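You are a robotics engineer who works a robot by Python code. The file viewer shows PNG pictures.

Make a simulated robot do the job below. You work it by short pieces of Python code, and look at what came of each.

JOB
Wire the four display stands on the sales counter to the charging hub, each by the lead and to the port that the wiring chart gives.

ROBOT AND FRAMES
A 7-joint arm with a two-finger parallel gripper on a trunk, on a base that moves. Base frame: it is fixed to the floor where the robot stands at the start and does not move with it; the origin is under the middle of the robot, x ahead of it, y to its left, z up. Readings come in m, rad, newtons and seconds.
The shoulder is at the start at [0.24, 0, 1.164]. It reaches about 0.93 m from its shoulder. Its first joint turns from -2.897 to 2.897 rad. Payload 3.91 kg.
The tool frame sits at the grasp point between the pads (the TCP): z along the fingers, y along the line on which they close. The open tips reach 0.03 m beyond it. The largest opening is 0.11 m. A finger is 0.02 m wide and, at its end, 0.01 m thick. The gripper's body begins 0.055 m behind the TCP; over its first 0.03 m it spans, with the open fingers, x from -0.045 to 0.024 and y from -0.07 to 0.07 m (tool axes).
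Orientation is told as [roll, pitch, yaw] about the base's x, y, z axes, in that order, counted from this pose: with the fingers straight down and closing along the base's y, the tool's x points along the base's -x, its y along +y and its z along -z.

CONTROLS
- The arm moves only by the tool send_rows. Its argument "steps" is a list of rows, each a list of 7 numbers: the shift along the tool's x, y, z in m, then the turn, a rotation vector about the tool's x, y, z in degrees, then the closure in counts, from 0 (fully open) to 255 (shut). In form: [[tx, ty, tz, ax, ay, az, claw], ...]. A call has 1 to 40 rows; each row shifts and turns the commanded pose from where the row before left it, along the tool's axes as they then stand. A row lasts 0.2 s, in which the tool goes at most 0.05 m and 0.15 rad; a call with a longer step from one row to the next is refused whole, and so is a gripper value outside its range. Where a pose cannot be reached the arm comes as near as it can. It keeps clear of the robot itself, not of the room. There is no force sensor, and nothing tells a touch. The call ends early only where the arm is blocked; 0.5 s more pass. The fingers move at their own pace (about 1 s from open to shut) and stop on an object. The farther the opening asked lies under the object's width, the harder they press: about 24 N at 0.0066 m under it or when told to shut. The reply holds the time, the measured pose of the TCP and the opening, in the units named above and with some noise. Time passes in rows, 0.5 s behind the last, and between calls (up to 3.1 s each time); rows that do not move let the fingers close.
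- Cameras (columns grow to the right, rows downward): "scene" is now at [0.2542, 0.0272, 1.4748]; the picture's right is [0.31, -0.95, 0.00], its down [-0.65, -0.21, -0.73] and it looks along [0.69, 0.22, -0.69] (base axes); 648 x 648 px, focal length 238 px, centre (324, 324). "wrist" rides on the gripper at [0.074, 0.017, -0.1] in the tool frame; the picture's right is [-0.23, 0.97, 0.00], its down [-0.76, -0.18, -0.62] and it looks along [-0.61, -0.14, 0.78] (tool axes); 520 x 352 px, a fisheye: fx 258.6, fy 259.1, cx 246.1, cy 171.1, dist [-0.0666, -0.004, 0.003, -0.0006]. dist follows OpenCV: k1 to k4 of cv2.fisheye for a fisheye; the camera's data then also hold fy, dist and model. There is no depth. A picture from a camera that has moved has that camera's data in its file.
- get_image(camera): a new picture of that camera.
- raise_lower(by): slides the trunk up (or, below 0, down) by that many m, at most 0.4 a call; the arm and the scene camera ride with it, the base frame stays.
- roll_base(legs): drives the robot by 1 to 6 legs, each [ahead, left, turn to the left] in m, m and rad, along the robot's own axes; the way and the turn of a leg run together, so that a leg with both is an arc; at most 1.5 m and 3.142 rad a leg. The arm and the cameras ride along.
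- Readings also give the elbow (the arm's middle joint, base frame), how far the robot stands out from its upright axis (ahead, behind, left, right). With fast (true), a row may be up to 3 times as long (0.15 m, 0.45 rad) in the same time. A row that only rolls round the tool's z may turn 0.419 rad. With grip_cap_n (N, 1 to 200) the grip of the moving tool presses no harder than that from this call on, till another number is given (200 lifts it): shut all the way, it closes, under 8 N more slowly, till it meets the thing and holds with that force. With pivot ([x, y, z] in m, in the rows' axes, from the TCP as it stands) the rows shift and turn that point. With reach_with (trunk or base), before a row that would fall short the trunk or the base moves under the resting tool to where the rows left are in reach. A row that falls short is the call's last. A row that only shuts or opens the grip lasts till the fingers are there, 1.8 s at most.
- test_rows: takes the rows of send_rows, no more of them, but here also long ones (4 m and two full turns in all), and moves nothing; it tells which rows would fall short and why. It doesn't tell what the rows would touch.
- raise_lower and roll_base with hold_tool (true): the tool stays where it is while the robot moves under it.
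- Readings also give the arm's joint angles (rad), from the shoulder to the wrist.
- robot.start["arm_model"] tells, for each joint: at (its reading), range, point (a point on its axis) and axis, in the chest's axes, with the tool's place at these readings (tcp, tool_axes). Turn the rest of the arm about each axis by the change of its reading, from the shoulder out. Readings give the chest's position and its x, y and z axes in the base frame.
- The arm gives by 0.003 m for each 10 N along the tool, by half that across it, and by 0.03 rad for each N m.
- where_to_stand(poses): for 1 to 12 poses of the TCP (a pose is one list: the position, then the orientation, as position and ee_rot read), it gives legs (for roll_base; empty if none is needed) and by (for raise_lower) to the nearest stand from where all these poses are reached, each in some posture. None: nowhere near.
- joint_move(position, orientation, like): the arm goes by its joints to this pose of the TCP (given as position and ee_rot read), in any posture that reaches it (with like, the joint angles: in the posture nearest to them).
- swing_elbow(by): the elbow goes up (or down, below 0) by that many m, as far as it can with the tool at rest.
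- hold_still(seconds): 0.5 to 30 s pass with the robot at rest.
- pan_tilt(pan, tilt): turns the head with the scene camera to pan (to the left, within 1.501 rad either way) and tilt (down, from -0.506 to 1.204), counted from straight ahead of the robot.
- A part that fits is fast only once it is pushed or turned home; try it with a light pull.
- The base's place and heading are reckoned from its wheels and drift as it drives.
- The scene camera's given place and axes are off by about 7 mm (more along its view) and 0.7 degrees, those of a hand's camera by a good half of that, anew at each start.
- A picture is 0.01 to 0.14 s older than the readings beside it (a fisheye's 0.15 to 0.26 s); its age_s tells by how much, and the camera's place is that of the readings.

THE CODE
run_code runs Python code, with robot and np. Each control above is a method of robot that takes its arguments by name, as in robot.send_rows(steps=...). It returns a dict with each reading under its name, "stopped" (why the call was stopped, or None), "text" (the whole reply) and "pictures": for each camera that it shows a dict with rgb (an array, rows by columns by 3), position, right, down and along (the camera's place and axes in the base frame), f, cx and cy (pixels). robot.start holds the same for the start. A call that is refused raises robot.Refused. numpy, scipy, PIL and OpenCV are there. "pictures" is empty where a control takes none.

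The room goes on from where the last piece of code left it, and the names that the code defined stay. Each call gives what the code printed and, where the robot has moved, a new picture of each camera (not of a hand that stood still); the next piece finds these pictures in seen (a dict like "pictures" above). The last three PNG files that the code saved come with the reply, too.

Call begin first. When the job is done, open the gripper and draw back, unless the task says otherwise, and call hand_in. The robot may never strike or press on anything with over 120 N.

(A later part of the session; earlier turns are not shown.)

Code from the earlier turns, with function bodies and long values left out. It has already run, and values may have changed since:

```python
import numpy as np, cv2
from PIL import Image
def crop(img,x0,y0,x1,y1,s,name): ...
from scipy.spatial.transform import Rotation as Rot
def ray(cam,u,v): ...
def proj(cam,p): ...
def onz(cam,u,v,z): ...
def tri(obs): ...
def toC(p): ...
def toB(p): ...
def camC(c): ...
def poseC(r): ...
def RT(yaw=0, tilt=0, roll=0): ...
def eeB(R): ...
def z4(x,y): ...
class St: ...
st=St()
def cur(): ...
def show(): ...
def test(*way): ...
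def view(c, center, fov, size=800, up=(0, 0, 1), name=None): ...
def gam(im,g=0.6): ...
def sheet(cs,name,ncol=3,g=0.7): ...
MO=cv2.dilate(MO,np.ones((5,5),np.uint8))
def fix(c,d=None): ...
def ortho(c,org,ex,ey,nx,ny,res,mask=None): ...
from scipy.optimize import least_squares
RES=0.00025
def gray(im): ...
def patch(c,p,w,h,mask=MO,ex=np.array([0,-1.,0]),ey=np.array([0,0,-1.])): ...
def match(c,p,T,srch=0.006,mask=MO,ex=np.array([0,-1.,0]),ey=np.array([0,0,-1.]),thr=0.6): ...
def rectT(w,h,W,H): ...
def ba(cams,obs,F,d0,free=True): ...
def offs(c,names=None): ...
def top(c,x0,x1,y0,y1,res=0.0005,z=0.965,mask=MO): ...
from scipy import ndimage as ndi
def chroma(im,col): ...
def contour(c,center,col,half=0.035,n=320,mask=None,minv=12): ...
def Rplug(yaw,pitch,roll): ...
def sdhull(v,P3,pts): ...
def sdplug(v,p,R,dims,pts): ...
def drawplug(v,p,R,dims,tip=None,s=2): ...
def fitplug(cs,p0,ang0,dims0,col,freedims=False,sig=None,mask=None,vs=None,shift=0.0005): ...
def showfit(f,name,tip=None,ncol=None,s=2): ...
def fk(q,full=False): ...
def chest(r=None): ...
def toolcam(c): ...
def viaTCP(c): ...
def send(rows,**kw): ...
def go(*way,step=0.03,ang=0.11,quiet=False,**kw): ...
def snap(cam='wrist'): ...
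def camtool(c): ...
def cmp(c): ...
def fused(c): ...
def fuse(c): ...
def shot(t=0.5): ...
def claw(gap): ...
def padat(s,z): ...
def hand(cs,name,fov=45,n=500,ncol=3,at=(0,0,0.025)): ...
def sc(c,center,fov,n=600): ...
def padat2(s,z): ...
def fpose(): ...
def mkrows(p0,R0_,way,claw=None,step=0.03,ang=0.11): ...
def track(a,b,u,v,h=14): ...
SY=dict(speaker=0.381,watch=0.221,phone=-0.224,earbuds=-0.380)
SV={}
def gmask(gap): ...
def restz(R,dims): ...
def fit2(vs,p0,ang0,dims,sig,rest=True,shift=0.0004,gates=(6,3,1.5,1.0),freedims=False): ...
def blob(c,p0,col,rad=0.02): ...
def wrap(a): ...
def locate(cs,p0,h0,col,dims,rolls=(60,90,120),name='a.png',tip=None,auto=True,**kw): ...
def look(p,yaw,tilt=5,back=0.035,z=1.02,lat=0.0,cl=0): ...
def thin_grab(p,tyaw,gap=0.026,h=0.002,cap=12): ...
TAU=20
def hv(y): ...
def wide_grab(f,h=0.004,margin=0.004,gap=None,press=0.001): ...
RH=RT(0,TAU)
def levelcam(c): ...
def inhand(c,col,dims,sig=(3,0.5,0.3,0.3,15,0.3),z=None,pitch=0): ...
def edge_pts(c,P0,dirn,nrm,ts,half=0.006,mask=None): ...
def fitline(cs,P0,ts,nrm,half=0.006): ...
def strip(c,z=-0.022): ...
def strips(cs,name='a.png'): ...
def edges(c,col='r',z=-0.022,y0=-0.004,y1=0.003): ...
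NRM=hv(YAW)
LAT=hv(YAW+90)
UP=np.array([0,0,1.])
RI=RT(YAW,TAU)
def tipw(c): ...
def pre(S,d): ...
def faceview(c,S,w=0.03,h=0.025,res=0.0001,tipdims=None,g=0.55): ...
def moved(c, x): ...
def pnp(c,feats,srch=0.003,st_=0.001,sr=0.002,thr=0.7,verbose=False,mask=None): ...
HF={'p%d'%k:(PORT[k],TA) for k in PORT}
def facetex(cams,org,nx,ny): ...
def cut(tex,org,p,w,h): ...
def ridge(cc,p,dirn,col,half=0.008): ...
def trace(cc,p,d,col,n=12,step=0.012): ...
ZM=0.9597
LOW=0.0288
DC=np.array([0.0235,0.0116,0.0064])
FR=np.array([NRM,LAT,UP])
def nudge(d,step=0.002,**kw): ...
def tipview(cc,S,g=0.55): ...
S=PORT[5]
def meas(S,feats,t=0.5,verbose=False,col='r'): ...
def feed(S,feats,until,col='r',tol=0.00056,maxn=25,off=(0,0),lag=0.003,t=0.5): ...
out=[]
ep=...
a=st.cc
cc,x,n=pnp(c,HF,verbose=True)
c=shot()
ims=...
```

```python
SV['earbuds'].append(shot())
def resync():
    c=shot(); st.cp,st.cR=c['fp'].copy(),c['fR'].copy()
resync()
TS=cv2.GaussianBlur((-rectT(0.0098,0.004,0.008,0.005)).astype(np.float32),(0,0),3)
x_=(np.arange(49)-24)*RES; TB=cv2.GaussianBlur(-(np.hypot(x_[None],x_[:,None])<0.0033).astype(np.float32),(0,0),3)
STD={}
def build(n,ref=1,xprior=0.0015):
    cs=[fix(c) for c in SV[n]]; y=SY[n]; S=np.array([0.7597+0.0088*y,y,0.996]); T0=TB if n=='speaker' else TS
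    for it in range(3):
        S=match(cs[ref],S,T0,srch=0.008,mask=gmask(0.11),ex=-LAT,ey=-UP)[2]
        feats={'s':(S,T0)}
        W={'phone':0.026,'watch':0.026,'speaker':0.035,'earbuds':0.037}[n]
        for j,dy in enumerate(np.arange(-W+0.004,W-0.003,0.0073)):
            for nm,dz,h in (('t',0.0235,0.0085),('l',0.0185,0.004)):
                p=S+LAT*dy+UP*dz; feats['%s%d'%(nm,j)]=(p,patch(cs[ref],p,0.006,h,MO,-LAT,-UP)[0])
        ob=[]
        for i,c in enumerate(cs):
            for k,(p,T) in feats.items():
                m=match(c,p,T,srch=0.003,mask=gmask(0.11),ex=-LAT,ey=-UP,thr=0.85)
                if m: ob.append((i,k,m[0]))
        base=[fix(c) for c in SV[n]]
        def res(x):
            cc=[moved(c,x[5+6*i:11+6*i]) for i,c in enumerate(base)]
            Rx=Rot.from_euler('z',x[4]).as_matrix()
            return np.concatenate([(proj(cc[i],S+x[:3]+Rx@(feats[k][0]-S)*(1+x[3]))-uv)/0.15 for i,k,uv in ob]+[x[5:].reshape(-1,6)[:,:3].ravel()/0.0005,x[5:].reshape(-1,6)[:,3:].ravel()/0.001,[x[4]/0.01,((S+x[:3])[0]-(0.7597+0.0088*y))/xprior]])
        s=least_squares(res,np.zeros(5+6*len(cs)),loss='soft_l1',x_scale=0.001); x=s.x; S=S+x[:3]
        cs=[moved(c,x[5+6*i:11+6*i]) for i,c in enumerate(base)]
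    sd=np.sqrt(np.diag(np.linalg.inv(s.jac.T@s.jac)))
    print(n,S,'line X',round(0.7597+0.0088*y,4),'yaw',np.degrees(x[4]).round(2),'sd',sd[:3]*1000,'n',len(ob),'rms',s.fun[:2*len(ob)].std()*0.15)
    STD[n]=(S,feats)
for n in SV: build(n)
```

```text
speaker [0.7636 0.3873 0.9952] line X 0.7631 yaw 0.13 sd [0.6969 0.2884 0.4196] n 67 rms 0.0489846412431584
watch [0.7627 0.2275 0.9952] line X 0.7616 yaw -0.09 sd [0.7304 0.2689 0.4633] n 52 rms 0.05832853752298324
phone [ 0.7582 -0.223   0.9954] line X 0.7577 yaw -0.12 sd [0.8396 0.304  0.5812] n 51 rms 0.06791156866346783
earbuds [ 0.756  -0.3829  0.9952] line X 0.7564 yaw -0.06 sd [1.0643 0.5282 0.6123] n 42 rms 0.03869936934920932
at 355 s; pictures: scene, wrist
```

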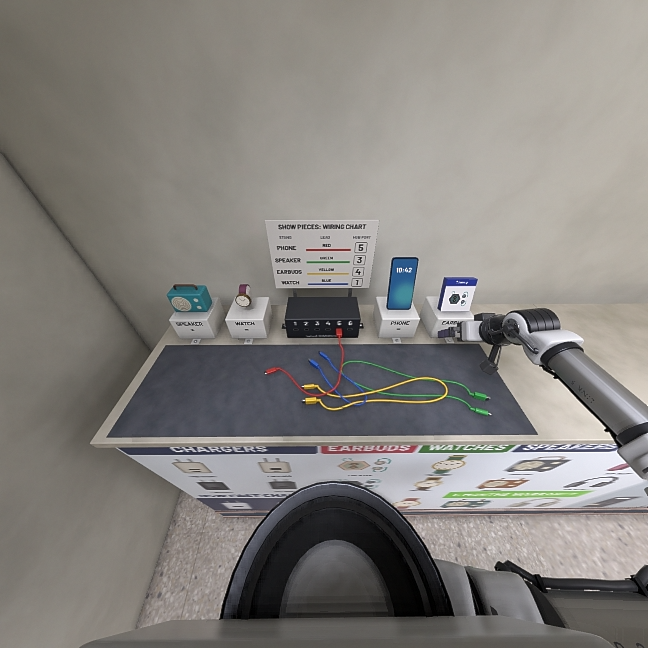

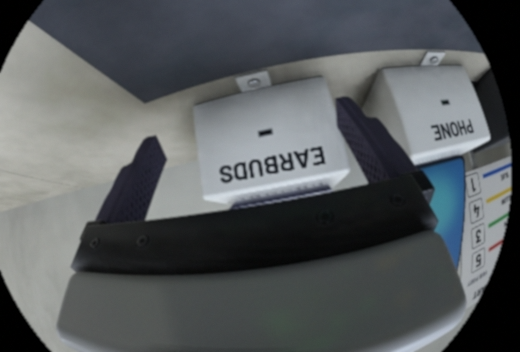

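```python
go(([0.64,-0.36,1.09],RT(-15,15)),([0.62,-0.1,1.09],RT(0,10)),([0.62,0.1,1.06],RT(0,10)),quiet=True)
pC=[0.637,0.138]
cs=[look(pC,10,tilt=5),look(pC,-50,tilt=15),look(pC,50,tilt=15)]
fC=locate(cs,pC,105,'r',DC,rolls=(0,30,-30,70),freedims=True); show()
Image.fromarray(top(cs[0],0.53,0.72,-0.05,0.25,0.0003,mask=gmask(0.11))).save('b.png')
```

```text
{'p': array([0.6382, 0.1407, 0.9635]), 'ang': array([112.3464,   1.397 ,  85.8624]), 'dims': array([0.0247, 0.0058, 0.0116]), 'sh': array([ 0.2692,  0.219 , -0.1332,  0.6308,  0.2821, -0.1401]), 'rms': np.float64(0.15090302776473874), 'n': 580}
[(-5, 502), (-5, 502), (-5, 502), (86, 506)]
p [0.6479 0.1296 1.0207] roll,tilt,yaw [-0.06 15.07 49.73] gap 0.1095 q [0.871, 1.712, -1.497, 2.208, -1.538, 1.311, -2.658] elb [ 0.495 -0.253  1.225] t 368.2
at 368 s; pictures: scene, wrist, a.png, b.png
```

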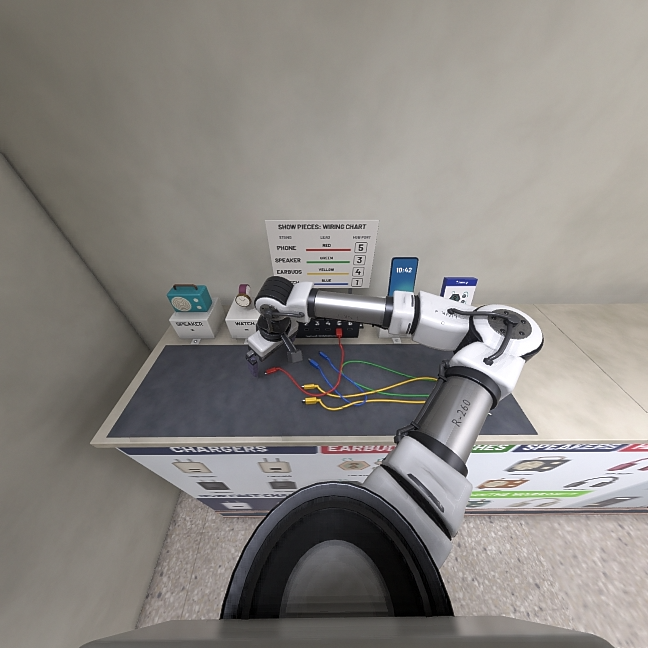

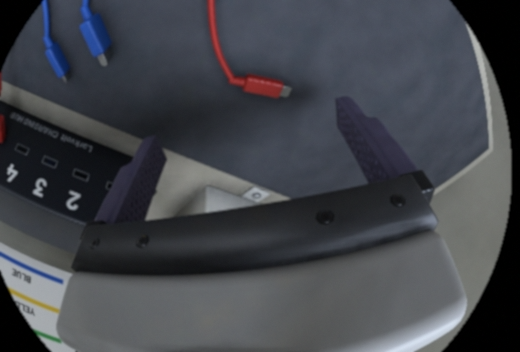

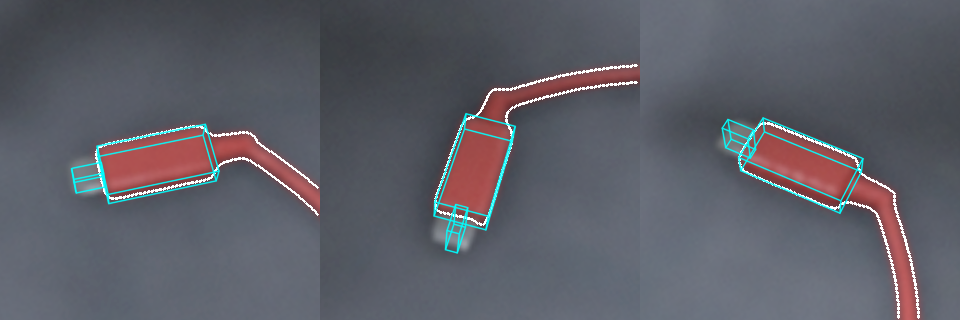

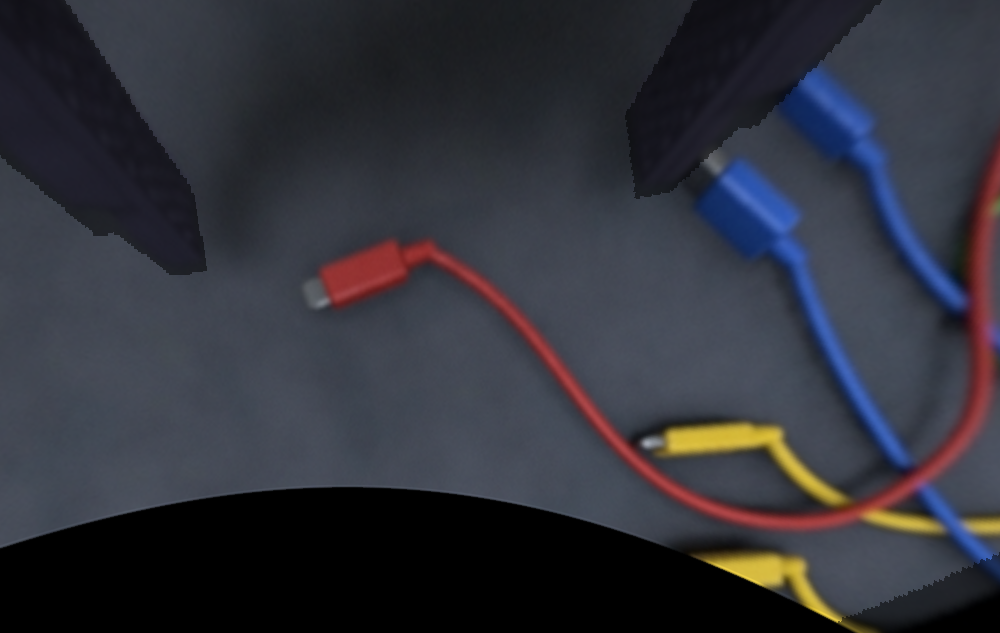

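```python
DC=np.array([0.0245,0.0116,0.0062]); FRONT=0.0194
def yawpath(p,y0,y1,tilt0=0,tilt1=0):
    n=int(np.ceil(abs(y1-y0)/90)); return [(p,RT(y0+(y1-y0)*k/n,tilt0+(tilt1-tilt0)*k/n)) for k in range(1,n+1)]
def wide_grab(f,yaw=None,h=None,margin=0.004,gap=None,press=0.003,col='r'):
    yaw=f['ang'][0] if yaw is None else yaw; R=RT(yaw,TAU); d=f['dims']; gap=gap or d[1]+0.009
    if h is None: h=0.0015+max(0,-f['ang'][1])*0.00036
    q=np.array([f['p'][0],f['p'][1],0])-hv(yaw)*(FRONT-(d[0]/2-margin)); st.q=q; st.gR=R
    if not go((q+[0,0,1.02],R,claw(gap)),quiet=True): raise Exception('stop')
    c=shot(); q=q-(c['fp']-st.cp)*[1,1,0]*0.7; st.q=q
    if not go((q+[0,0,ZM+LOW+h],R),step=0.008,quiet=True): raise Exception('stop')
    cs=[shot()]; print('height',cs[-1]['fp'][2]-ZM-LOW)
    send([[0,0,0,0,0,0,255]],grip_cap_n=3); cs.append(shot(1)); print('light',st.r['finger_gap'])
    if abs(st.r['finger_gap']-d[1])>0.0012: print('BAD GAP'); return cs
    go((q+[0,0,ZM+LOW-press],R),step=0.0015,quiet=True); cs.append(shot()); print('pressed',st.r['finger_gap'],cs[-1]['fp'][2]-ZM-LOW,edges(cs[-1],col))
    send([[0,0,0,0,0,0,255]],grip_cap_n=200); shot(0.7)
    go((q+[0,0,ZM+LOW+0.025],R),step=0.005,quiet=True); cs.append(shot()); print('lifted',st.r['finger_gap'],edges(cs[-1],col))
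    return cs
fC=locate(cs,pC,110,'r',DC,rolls=(0,),name=None)
go(([0.61,0.14,1.06],RT(50,5)),*yawpath([0.61,0.14,1.06],50,-248,5,10),ang=0.14)
cs=wide_grab(fC); strips(cs); show()
```

```text
{'p': array([0.6384, 0.1406, 0.9635]), 'ang': array([112.7421,   2.4453,  -2.1232]), 'dims': array([0.0245, 0.0116, 0.0062]), 'sh': array([ 0.4286,  0.1072, -0.1548,  0.3826,  0.4637, -0.135 ]), 'rms': np.float64(0.16361152575165142), 'n': 584}
[(-2, 491)]
p [0.6124 0.1387 1.0599] roll,tilt,yaw [ -0.29   9.91 111.73] gap 0.1095 q [0.833, 1.897, -1.485, 2.136, -1.145, 1.325, 2.466] elb [ 0.493 -0.231  1.288] t 377.5
height 0.0014781467422768022
light 0.012
pressed 0.0119 -0.00044840866143597974 [26.2 24.3  2.4]
lifted 0.011 [27.8 24.3  2.6]
p [0.6441 0.1284 1.0135] roll,tilt,yaw [ -0.4   20.11 112.87] gap 0.011 q [0.869, 1.73, -1.571, 2.039, -1.171, 1.258, 2.281] elb [ 0.495 -0.25   1.228] t 389.2
at 389 s; pictures: scene, wrist, a.png
```

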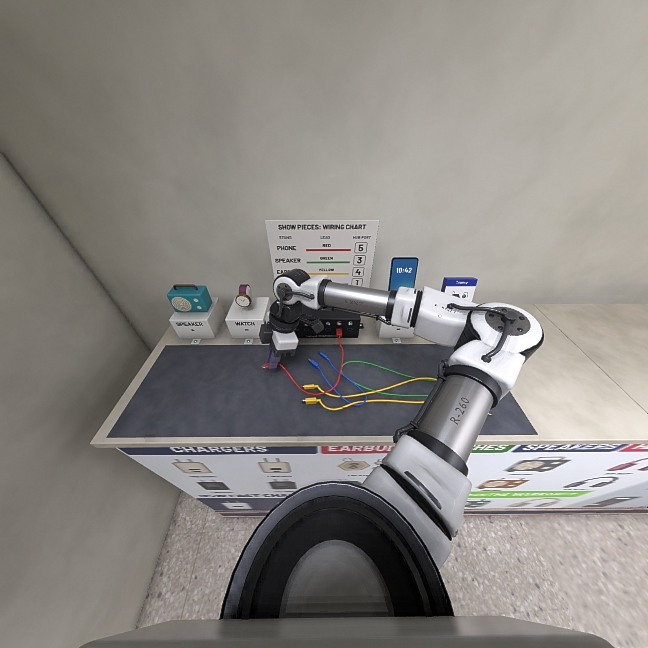

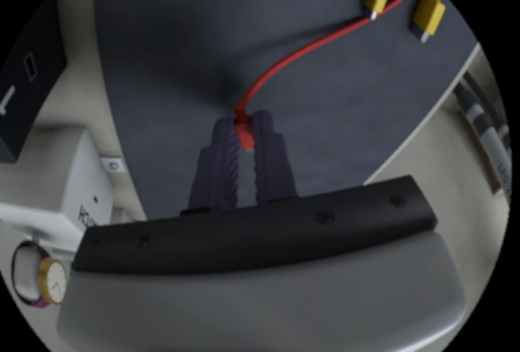

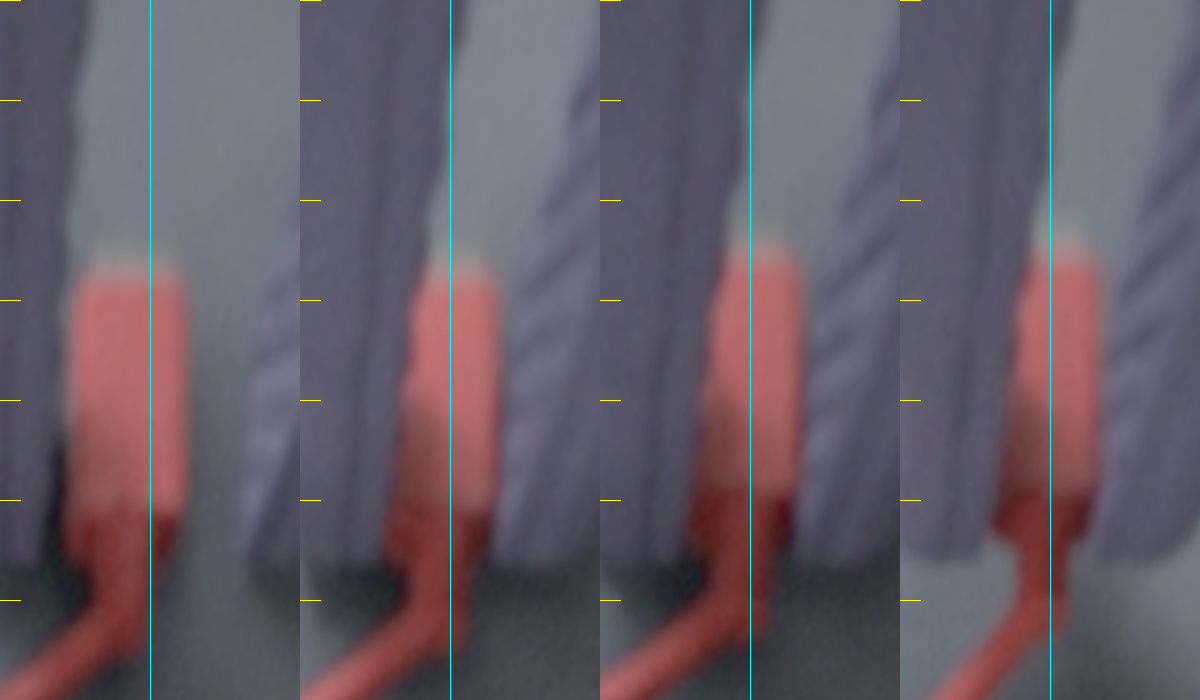

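```python
st.tip=np.array([0.0326,0.0,-0.0257]); S,SF=STD['phone']
way=[([0.62,0.11,1.10],RT(120,TAU)),([0.58,0.04,1.14],RT(160,TAU)),([0.57,-0.05,1.15],RT(220,TAU)),([0.60,-0.14,1.14],RT(290,TAU)),([0.66,-0.21,1.10],RT(350,TAU)),(pre(S,0.04),RI)]
if go(*way,step=0.012,ang=0.09):
    c5=[shot()]
    go((pre(S,0.014),RI),step=0.007); e=meas(S,SF,verbose=True); c5.append(st.c)
    Image.fromarray(np.hstack([faceview(c,S,w=0.06,h=0.04,res=0.0002,g=0.8) for c in c5])).save('a.png'); strips(c5,'b.png')
```

```text
p [ 0.6867 -0.2231  1.0212] roll,tilt,yaw [-0.17 20.17 -0.69] gap 0.011 q [1.538, 1.553, -1.44, 2.039, -1.702, 1.389, -2.63] elb [ 0.285 -0.36   1.168] t 402.9
p [ 0.7134 -0.2238  1.0221] roll,tilt,yaw [-0.17 20.05 -0.69] gap 0.011 q [1.466, 1.56, -1.447, 1.953, -1.703, 1.382, -2.642] elb [ 0.313 -0.355  1.171] t 404.6
tip [-12.54  -1.27   0.31] cmd [-14.   0.  -0.] fused [-12.5  -1.3   0.3] ang [-0.2 -0.2 -0.3] n 0 gap 0.011 ed [23.3  1.5] chest 1.1695
at 405 s; pictures: scene, wrist, a.png, b.png
```

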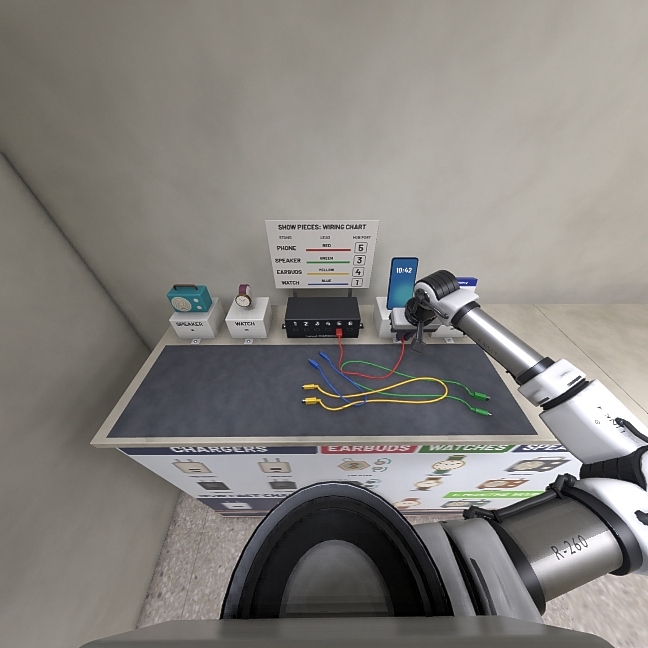

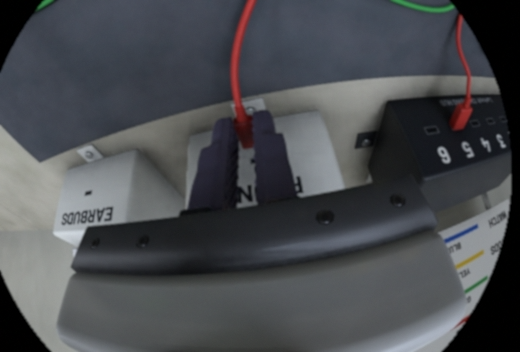

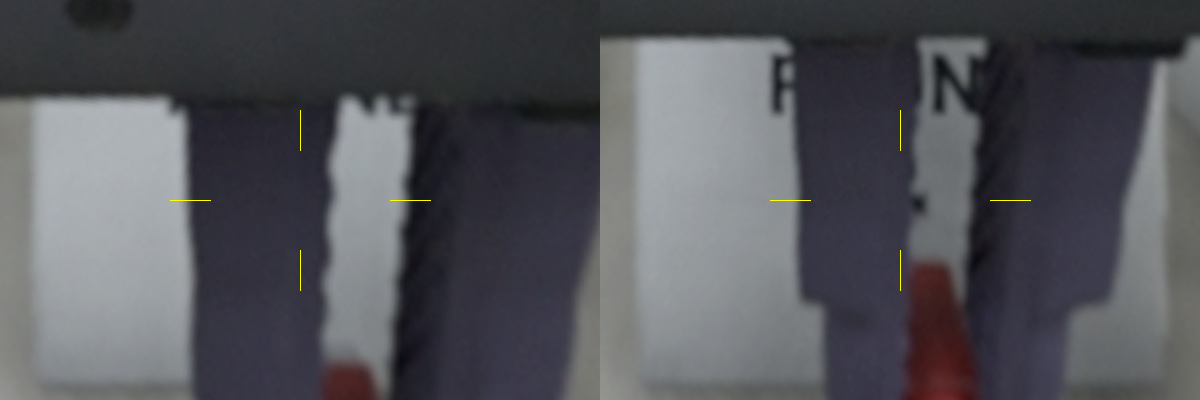

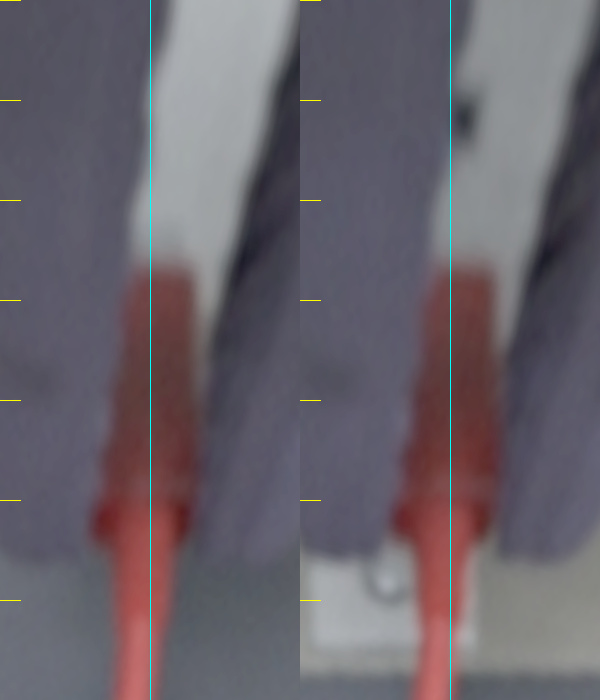

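```python
def tightmask(c):
    m=gmask(c['gap']); inner=cv2.erode(m,np.ones((9,9),np.uint8))
    f=cv2.GaussianBlur(c['rgb'].astype(np.float32),(0,0),0.8); dark=(f[...,1]<0.62*np.percentile(f[100:200,170:340,1],90))
    red=(f.max(2)-f.min(2)>0.3*f.max(2))
    k=((dark&(cv2.dilate(m,np.ones((3,3),np.uint8))>0))|(inner>0)|red).astype(np.uint8)*255
    return cv2.dilate(k,np.ones((3,3),np.uint8))
def dense(n,refs):
    S,feats=STD[n]; out={}
    for ri in refs:
        cc=pnp(SV[n][ri],feats)[0]; org=S+LAT*0.062+UP*0.04
        im,mk=ortho(cc,org,-LAT,-UP,496,336,RES,cv2.dilate(gmask(0.11),np.ones((5,5),np.uint8))); g=gray(im)
        ok=(cv2.dilate(mk,np.ones((31,31),np.uint8))==0).astype(np.uint8); ok[:30]=0; ok[-16:]=0; ok[:,:16]=0; ok[:,-16:]=0; ok[240:,150:346]=0
        pts=cv2.goodFeaturesToTrack(g,60,0.01,11,mask=ok,blockSize=17)
        for j,(u,v) in enumerate(pts[:,0]):
            p=org-LAT*u*RES-UP*v*RES
            out['%d_%d'%(ri,j)]=(p,cut(g,org,p,0.0032,0.0035))
    out['s']=feats['s']; return out
SF=dense('phone',[1]); print(len(SF))
for c in c5:
    cc,x,n=pnp(c,SF,srch=0.002,verbose=True,thr=0.85,mask=tightmask(c),st_=0.0007); print(FR@(tipw(cc)-S)*1000)
im=gam(c['rgb']).copy(); im[tightmask(c)>0,0]=200
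for k,(p,T) in SF.items(): cv2.circle(im,tuple(proj(cc,p).round().astype(int)),1,(0,255,0),-1)
crop(im,160,80,360,230,5,'a.png')
```

```text
31
pnp ['1_28'] [ 0.48 -0.37  0.52  0.02 -0.5  -0.4 ] sd [0.65 0.25 0.53] rms 0.01
[-38.6014  -1.2439   0.8686]
pnp ['1_28', '1_29'] [ 0.61  0.79  0.36 -1.59 -0.4   2.57] sd [0.24 0.24 0.21] rms 0.05
[-11.9172  -0.4277   0.6856]
at 405 s; pictures: a.png
```

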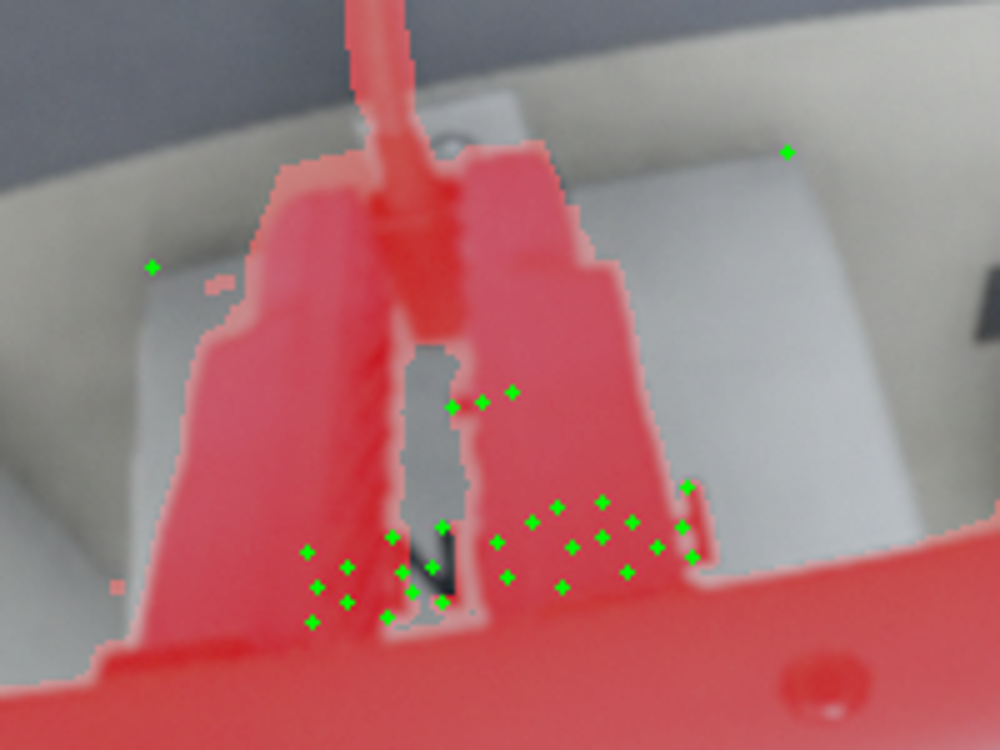

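```python
def fingermask(c):
    m=gmask(c['gap']); inner=cv2.erode(m,np.ones((9,9),np.uint8))
    f=cv2.GaussianBlur(c['rgb'].astype(np.float32),(0,0),0.6); fin=(f[...,2]>f[...,1]+4)&(f[...,1]<0.62*np.percentile(f[100:200,170:340,1],92))
    fin=cv2.morphologyEx(fin.astype(np.uint8),cv2.MORPH_OPEN,np.ones((3,3),np.uint8))>0
    red=(f.max(2)-f.min(2)>0.3*f.max(2))&(f.max(2)>50)
    body=gmask(0.5)>0
    k=((fin&(cv2.dilate(m,np.ones((5,5),np.uint8))>0))|(inner>0)|red|body).astype(np.uint8)*255
    k=cv2.morphologyEx(k,cv2.MORPH_CLOSE,np.ones((3,3),np.uint8))
    return cv2.dilate(k,cv2.getStructuringElement(cv2.MORPH_ELLIPSE,(5,5)))
class Face:
    def __init__(s,n,ri=1):
        s.S,feats=STD[n]; cc=pnp(SV[n][ri],feats)[0]; r_=0.0004; s.org=s.S+LAT*0.044+UP*0.0335
        g=gray(ortho(cc,s.org,-LAT,-UP,221,100,r_)); w=cv2.GaussianBlur(cv2.dilate(cv2.GaussianBlur(g,(0,0),1.5),np.ones((21,21))),(0,0),6); t=cv2.GaussianBlur(g/w,(0,0),0.8)
        near=cv2.dilate((t<0.75).astype(np.uint8),np.ones((13,13),np.uint8))>0; near[:3]=False
        j,i=np.nonzero(near); s.P=s.org-LAT*i[:,None]*r_-UP*j[:,None]*r_; s.t=t[j,i]; s.ij=(j,i); s.img=t
    def solve(s,c,verbose=False,mask=None):
        cf=fix(c); mk=fingermask(c) if mask is None else mask; g=cv2.GaussianBlur(gray(c['rgb']),(0,0),0.5)
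        w=cv2.dilate(np.where(mk>0,0,g).astype(np.float32),np.ones((13,13))); vm=(mk==0).astype(np.float32); w=cv2.GaussianBlur(w*vm,(0,0),3)/np.maximum(cv2.GaussianBlur(vm,(0,0),3),1e-3); gn=g/np.maximum(w,1)
        def samp(x,P_): 
            uv=proj(moved(cf,np.r_[x[:3],0,0,0]),P_); return ndi.map_coordinates(gn,[uv[:,1],uv[:,0]],order=1),uv
        def vis(x):
            uv=samp(x,s.P)[1]; u=np.clip(uv.round().astype(int),0,[519,351]); return mk[u[:,1],u[:,0]]==0
        best=None
        for dy in np.arange(-0.002,0.0021,0.0005):
            for dz in np.arange(-0.002,0.0021,0.0005):
                x=np.array([0,dy,dz]); k=vis(x)
                if k.sum()<80: continue
                sc=np.corrcoef(samp(x,s.P[k])[0],s.t[k])[0,1]
                if best is None or sc>best[0]: best=(sc,x)
        if best is None: return cf,None,0
        x=np.r_[best[1],0,1]
        for it in range(2):
            k=vis(x)
            r_=least_squares(lambda x: np.r_[(samp(x,s.P[k])[0]-x[3]-x[4]*s.t[k])/0.15,x[:3]/0.0006],x,x_scale=[1e-3]*3+[1,1],loss='soft_l1',f_scale=1.0,diff_step=None); x=r_.x
        sc=np.corrcoef(samp(x,s.P[k])[0],s.t[k])[0,1]
        if verbose: print('face',k.sum(),np.round(x[:3]*1000,2),'ncc',round(sc,3),'sd',np.round(np.sqrt(np.diag(np.linalg.inv(r_.jac.T@r_.jac)))[:3]*1000,2))
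        return (moved(cf,np.r_[x[:3],0,0,0]),x,round(sc,2)) if sc>0.7 else (cf,None,0)
FP=Face('phone')
for c in c5:
    cc,x,n=FP.solve(c,True); print(FR@(tipw(cc)-S)*1000)
cc2,x,n=pnp(c5[1],HF,verbose=True); print(FR@(tipw(cc2)-S)*1000)
im=gam(c['rgb']).copy(); im[fingermask(c)>0,0]=200
crop(im,160,80,360,230,5,'a.png')
Image.fromarray(faceview(dict(cc,cam='fixed'),S,w=0.04,h=0.035,g=0.8)).save('b.png')
```

```text
face 65 [ 0.04  1.08 -0.08] ncc 0.35 sd [0.58 0.54 0.55]
[-39.0983  -0.8616   0.3276]
face 1255 [-0.16  0.16  0.73] ncc 0.994 sd [0.18 0.03 0.1 ]
[-12.6942  -1.1139   1.0467]
[-12.5356  -1.2691   0.3128]
at 405 s; pictures: a.png, b.png
```

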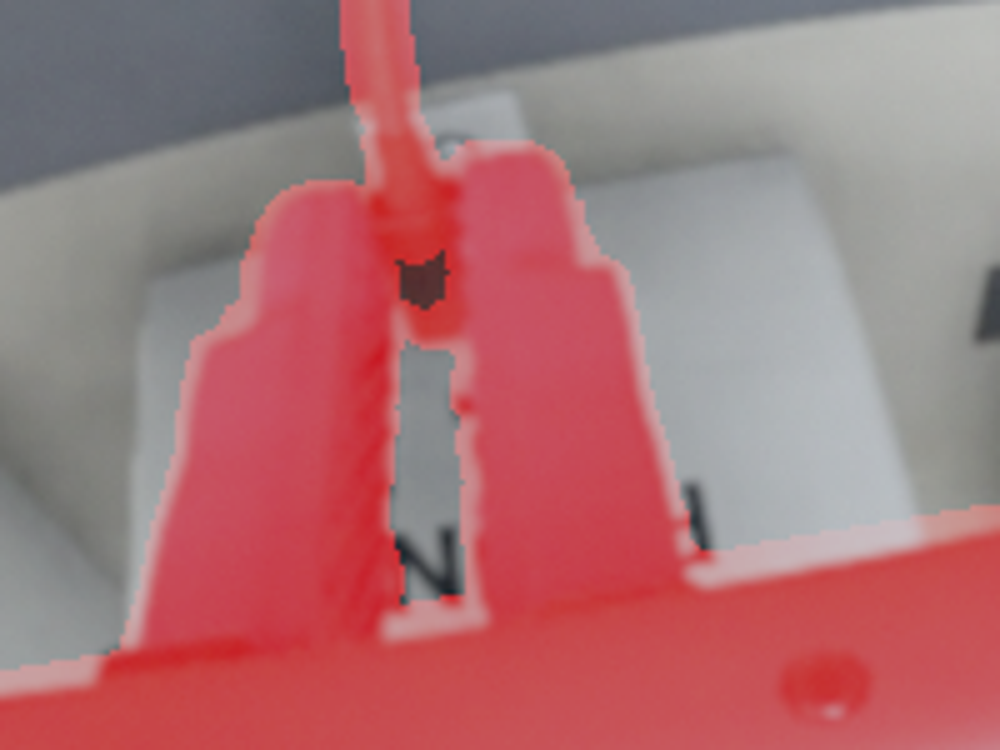

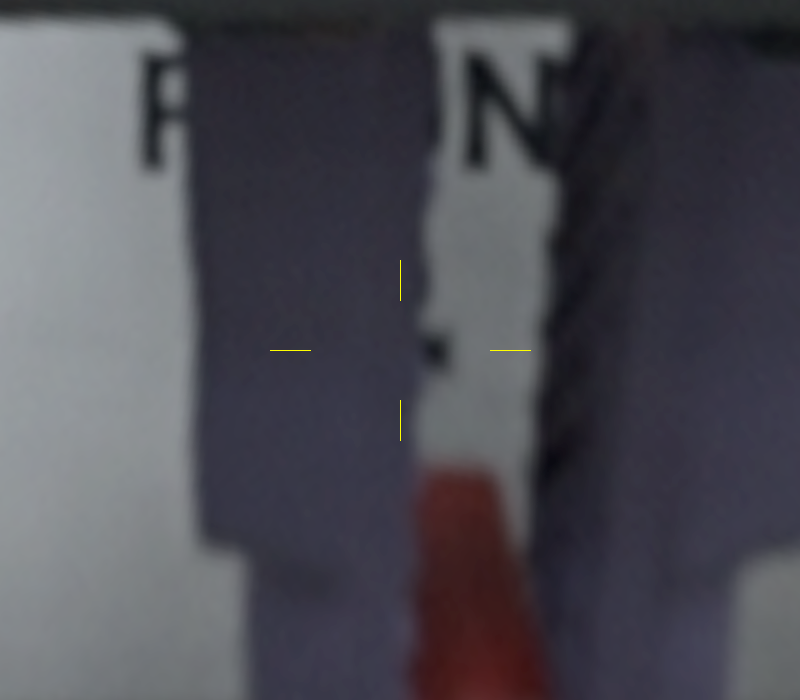

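```python
def meas(S,feats,t=0.5,verbose=False,col=None):
    col=col or st.col
    c=shot(t); cc,x,n=feats.solve(c,verbose) if isinstance(feats,Face) else pnp(c,feats,verbose=verbose)
    e=FR@(tipw(cc)-S); st.c=c; st.cc=cc; st.n=n
    ea=np.degrees(Rot.from_matrix(cc['fR']@RI.T).as_rotvec())@FR.T
    ec=FR@(st.cp+st.cR@RH.T@st.tip-S); st.lag=ec-e
    print('tip',np.round(e*1000,2),'cmd',np.round(ec*1000,1),'fused',np.round(FR@(tipw(c)-S)*1000,1),'ang',np.round(ea,1),'n',n,'gap',c['gap'],'ed',edges(c,col)[1:])
    return e
def align(S,feats,stop=-0.002,off=(0,0),tol=0.00055,maxn=22):
    e=meas(S,feats)
    for i in range(maxn):
        err=e[1:]-np.array(off); cor=np.where(np.abs(err)>tol,-np.sign(err)*np.clip(np.abs(err)*0.7,0.0004,0.002),0)
        if e[0]>=stop-0.0006 and not cor.any(): return e
        fwd=float(np.clip((stop-e[0])*0.6,0.001,0.004)) if e[0]<stop-0.0006 and (e[0]<stop-0.002 or not cor.any()) else 0
        if e[0]>stop+0.0009: fwd=-0.001
        nudge([fwd,cor[0],cor[1]],step=0.0015); e=meas(S,feats)
    print('align: not settled'); return e
def push(S,feats,until,maxlag=0.004,dx=0.001,maxn=20):
    out=[];e=FR@(tipw(st.cc)-S)
    for i in range(maxn):
        nudge([dx,0,0]); e=meas(S,feats); out.append(st.cc)
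        if e[0]>=until: print('reached'); break
        if st.lag[0]-st.lag0>maxlag: print('held back'); break
    return e,out
def tips(out,S,name='a.png',g=0.7):
    ims=[tipview(c,S,g) for c in out[-8:]]
    while len(ims)%4: ims.append(ims[0]*0)
    Image.fromarray(np.vstack([np.hstack(ims[i:i+4]) for i in range(0,len(ims),4)])).save(name)
st.col='r'
e=align(S,FP,stop=-0.0025); st.lag0=st.lag[0]; a=st.cc
e,out=push(S,FP,0.003,maxlag=0.003); tips([a]+out,S)
```

```text
tip [-12.68  -1.09   0.95] cmd [-14.   0.  -0.] fused [-12.5  -1.2   0.3] ang [-0.2 -0.2 -0.3] n 1.0 gap 0.011 ed [23.5  1.5]
tip [-8.44 -0.78  0.95] cmd [-10.    0.8  -0.7] fused [-8.3 -0.8  1.3] ang [-0.2 -0.2 -0.3] n 0.99 gap 0.011 ed [23.2  1.4]
tip [-4.6  -0.16  0.51] cmd [-6.4  1.3 -1.3] fused [-4.3 -0.7  0.4] ang [-0.2 -0.2 -0.3] n 0.99 gap 0.011 ed [23.5  1.5]
tip [-3.96 -1.02  0.62] cmd [-5.2  1.3 -1.3] fused [-3.9 -1.1  0.5] ang [-0.2 -0.1 -0.3] n 0.99 gap 0.011 ed [23.2  1.5]
tip [-3.76 -0.   -0.54] cmd [-5.2  2.  -1.8] fused [-3.9  0.8 -0.7] ang [-0.2 -0.2 -0.3] n 0.99 gap 0.011 ed [23.5  1.5]
tip [-3.58 -0.1  -0.57] cmd [-4.2  2.  -1.8] fused [-3.9  0.8 -0.7] ang [-0.2 -0.2 -0.3] n 0.99 gap 0.011 ed [23.5  1.4]
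tip [-3.44  0.74  0.97] cmd [-4.2  2.  -1.4] fused [-3.3  0.6  0.3] ang [-0.3 -0.3 -0.3] n 0.95 gap 0.011 ed [24.   0.9]
tip [-3.48  0.77  0.82] cmd [-4.2  1.5 -2. ] fused [-3.   1.6 -0. ] ang [-0.3 -0.5 -0.3] n 0.95 gap 0.011 ed [24.2  0.9]
tip [-3.46  0.66  0.78] cmd [-4.2  1.  -2.6] fused [-2.7  1.  -0.1] ang [-0.2 -0.5 -0.2] n 0.95 gap 0.011 ed [24.3  0.8]
tip [-3.54 -0.39  0.79] cmd [-4.2  0.5 -3.2] fused [-3.  -0.3  0.6] ang [-0.1 -0.6  0.1] n 0.97 gap 0.011 ed [24.2  0.9]
tip [-3.56 -0.39  0.8 ] cmd [-4.2  0.5 -3.7] fused [-2.7 -0.5  0.7] ang [-0.2 -0.5 -0. ] n 0.97 gap 0.011 ed [24.2  0.9]
tip [-3.5  -0.43  0.71] cmd [-4.2  0.5 -4.3] fused [-3.2 -0.6  0.5] ang [-0.1 -0.7  0.1] n 0.97 gap 0.011 ed [24.3  0.9]
tip [-3.43 -0.43  0.67] cmd [-4.2  0.5 -4.8] fused [-3.2 -0.7  0.5] ang [-0.1 -0.7  0.1] n 0.97 gap 0.011 ed [24.4  0.9]
tip [-3.59 -0.44  0.63] cmd [-4.2  0.5 -5.2] fused [-2.8 -0.6  0.5] ang [-0.1 -0.9  0.1] n 0.97 gap 0.011 ed [24.3  0.9]
tip [-3.37 -0.5   0.34] cmd [-4.2  0.5 -5.7] fused [-2.6 -0.2  0.7] ang [-0.1 -0.9  0.1] n 0.97 gap 0.011 ed [24.4  0.9]
tip [-3.37 -0.62  0.4 ] cmd [-3.2  0.5 -5.7] fused [-2.4 -0.7  0.5] ang [-0.1 -0.6  0. ] n 0.97 gap 0.011 ed [24.4  0.9]
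tip [-3.16 -0.62  0.28] cmd [-3.2  0.9 -5.7] fused [-2.8 -1.3  1. ] ang [-0.2 -0.8 -0.1] n 0.97 gap 0.011 ed [24.5  0.9]
tip [-3.35 -0.61  0.4 ] cmd [-3.2  1.4 -5.7] fused [-2.5 -1.   0.5] ang [-0.2 -0.6 -0. ] n 0.97 gap 0.011 ed [24.4  0.9]
tip [-3.24 -0.61  0.36] cmd [-3.2  1.8 -5.7] fused [-2.5 -1.   0.5] ang [-0.2 -0.6 -0. ] n 0.97 gap 0.011 ed [24.5  0.9]
tip [-3.27 -0.57  0.27] cmd [-3.2  2.2 -5.7] fused [-2.4 -1.   0.3] ang [-0.3 -0.8 -0.2] n 0.97 gap 0.011 ed [24.6  0.8]
tip [-3.27 -0.24  0.11] cmd [-3.2  2.6 -5.7] fused [-2.1 -0.4 -0.2] ang [-0.4 -0.8 -0.4] n 0.97 gap 0.011 ed [24.4  0.9]
tip [-2.27  0.25 -0.03] cmd [-2.2  2.6 -5.7] fused [-2.   0.1 -0.2] ang [-0.3 -0.5 -0.2] n 0.95 gap 0.011 ed [24.7  0.9]
tip [-1.29  0.69 -0.03] cmd [-1.2  2.6 -5.7] fused [-0.8  0.5  0.2] ang [-0.3 -0.6 -0.1] n 0.93 gap 0.011 ed [24.6  0.8]
tip [-0.7   0.88 -0.12] cmd [-0.2  2.6 -5.7] fused [-0.4  0.9  0.2] ang [-0.3 -0.6 -0.2] n 0.93 gap 0.011 ed [25.3  0.8]
tip [-0.45  0.91 -0.31] cmd [ 0.8  2.6 -5.7] fused [0.1 1.4 0.3] ang [-0.3 -0.4 -0.2] n 0.93 gap 0.011 ed [25.5  0.7]
tip [-0.24  0.89 -0.38] cmd [ 1.8  2.6 -5.7] fused [ 0.2  1.2 -0.2] ang [-0.3 -0.2 -0.2] n 0.93 gap 0.011 ed [25.3  0.7]
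tip [ 0.4   0.8  -0.31] cmd [ 2.8  2.6 -5.7] fused [ 0.2  1.  -0.9] ang [-0.4 -0.2 -0.3] n 0.96 gap 0.011 ed [25.5  0.8]
tip [ 0.68  0.72 -0.29] cmd [ 3.8  2.6 -5.7] fused [ 0.4  0.9 -0.9] ang [-0.4 -0.2 -0.3] n 0.96 gap 0.011 ed [25.4  0.8]
held back
at 432 s; pictures: scene, wrist, a.png
```

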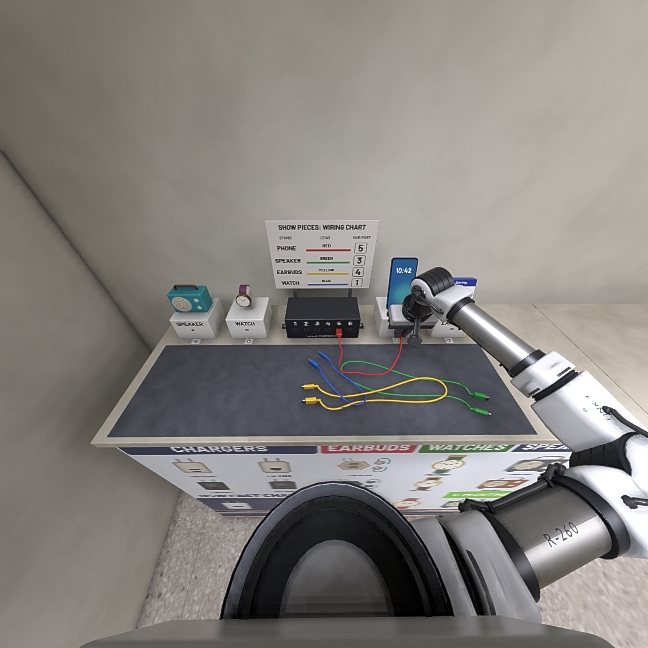

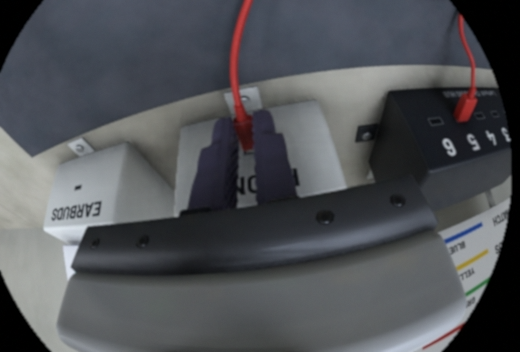

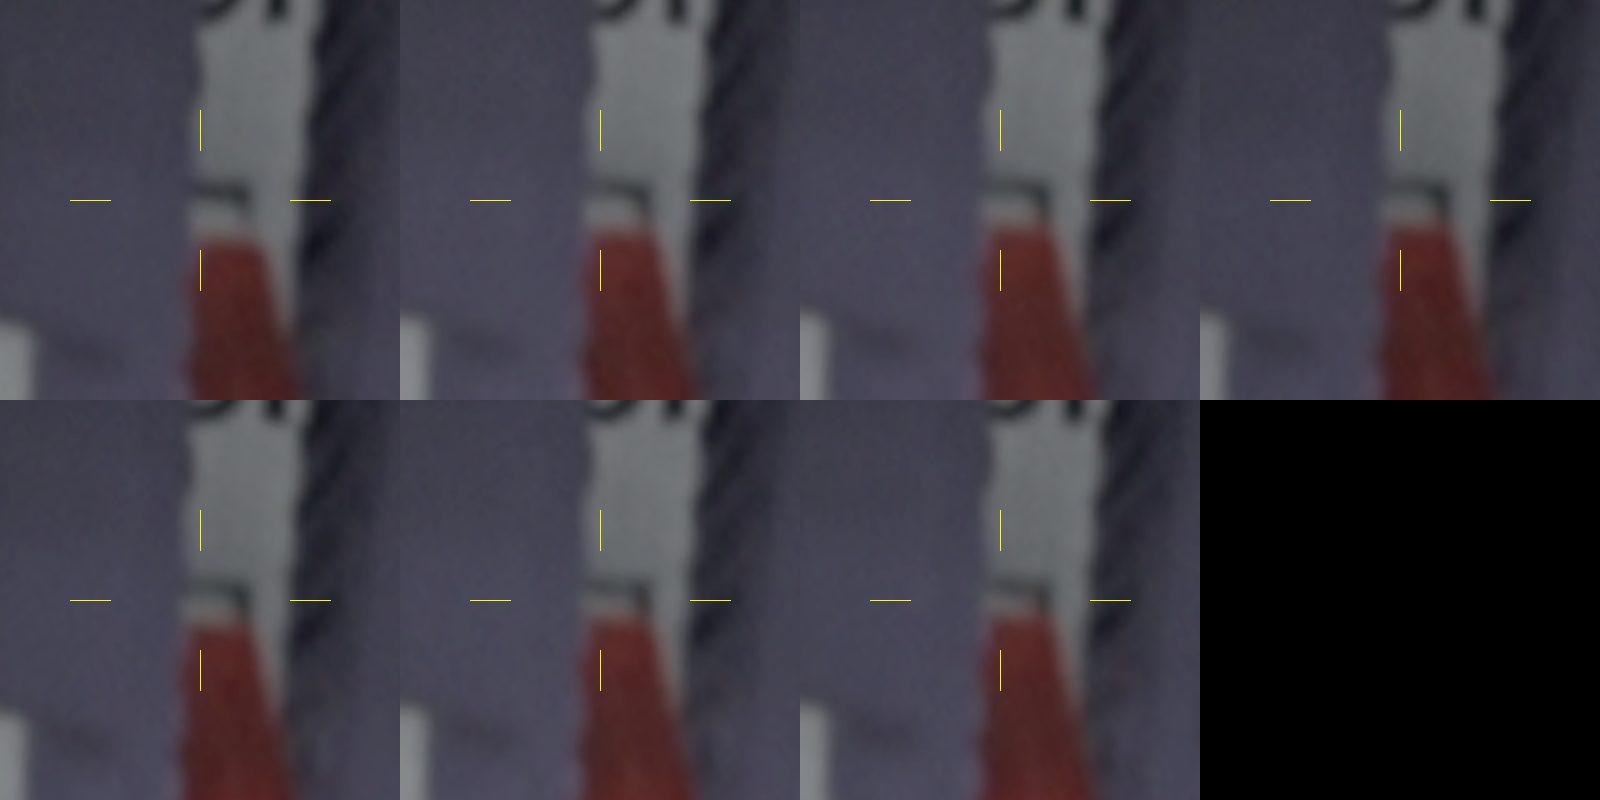

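```python
nudge([-0.001,-0.0008,0.004],step=0.0015); e=meas(S,FP); st.lag0=-0.0016
e,out=push(S,FP,0.0066,maxlag=0.008,maxn=12); tips(out,S)
```

```text
tip [ 0.93  0.66 -0.32] cmd [ 2.8  1.8 -1.7] fused [ 0.1  1.3 -0.8] ang [-0.2  0.4 -0. ] n 0.97 gap 0.011 ed [25.4  0.7]
tip [ 1.17  0.61 -0.39] cmd [ 3.8  1.8 -1.7] fused [ 0.7  1.4 -0.3] ang [-0.2  0.5 -0. ] n 0.97 gap 0.011 ed [25.4  0.8]
tip [ 1.69  0.29 -0.36] cmd [ 4.8  1.8 -1.7] fused [1.9 1.1 0.1] ang [-0.2  0.5 -0.1] n 0.98 gap 0.011 ed [25.4  0.8]
tip [ 4.03 -0.14  0.08] cmd [ 5.8  1.8 -1.7] fused [4.1 0.1 0.3] ang [-0.1  0.2 -0.1] n 0.98 gap 0.011 ed [25.3  0.7]
tip [ 4.38 -0.17  0.01] cmd [ 6.8  1.8 -1.7] fused [4.5 0.2 0.2] ang [-0.2  0.3 -0.1] n 0.98 gap 0.011 ed [25.3  0.8]
tip [ 4.44 -0.2   0.05] cmd [ 7.8  1.8 -1.7] fused [ 4.8  0.1 -0.2] ang [-0.2  0.6 -0.1] n 0.98 gap 0.011 ed [25.2  0.8]
tip [ 4.46 -0.2   0.07] cmd [ 8.8  1.8 -1.7] fused [ 4.6  0.2 -0.5] ang [-0.2  0.7 -0.1] n 0.98 gap 0.011 ed [25.3  0.7]
tip [ 4.47 -0.21  0.16] cmd [ 9.8  1.8 -1.7] fused [ 5.2  0.3 -0.6] ang [-0.4  1.  -0.2] n 0.98 gap 0.011 ed [25.3  0.7]
tip [ 4.51 -0.2   0.18] cmd [10.8  1.8 -1.7] fused [ 5.7  0.6 -0.6] ang [-0.4  0.8 -0.2] n 0.98 gap 0.011 ed [25.3  0.7]
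tip [ 4.51 -0.16  0.16] cmd [11.8  1.8 -1.7] fused [ 5.6  0.6 -0.5] ang [-0.3  1.  -0.2] n 0.98 gap 0.011 ed [25.4  0.7]
held back
at 442 s; pictures: scene, wrist, a.png
```

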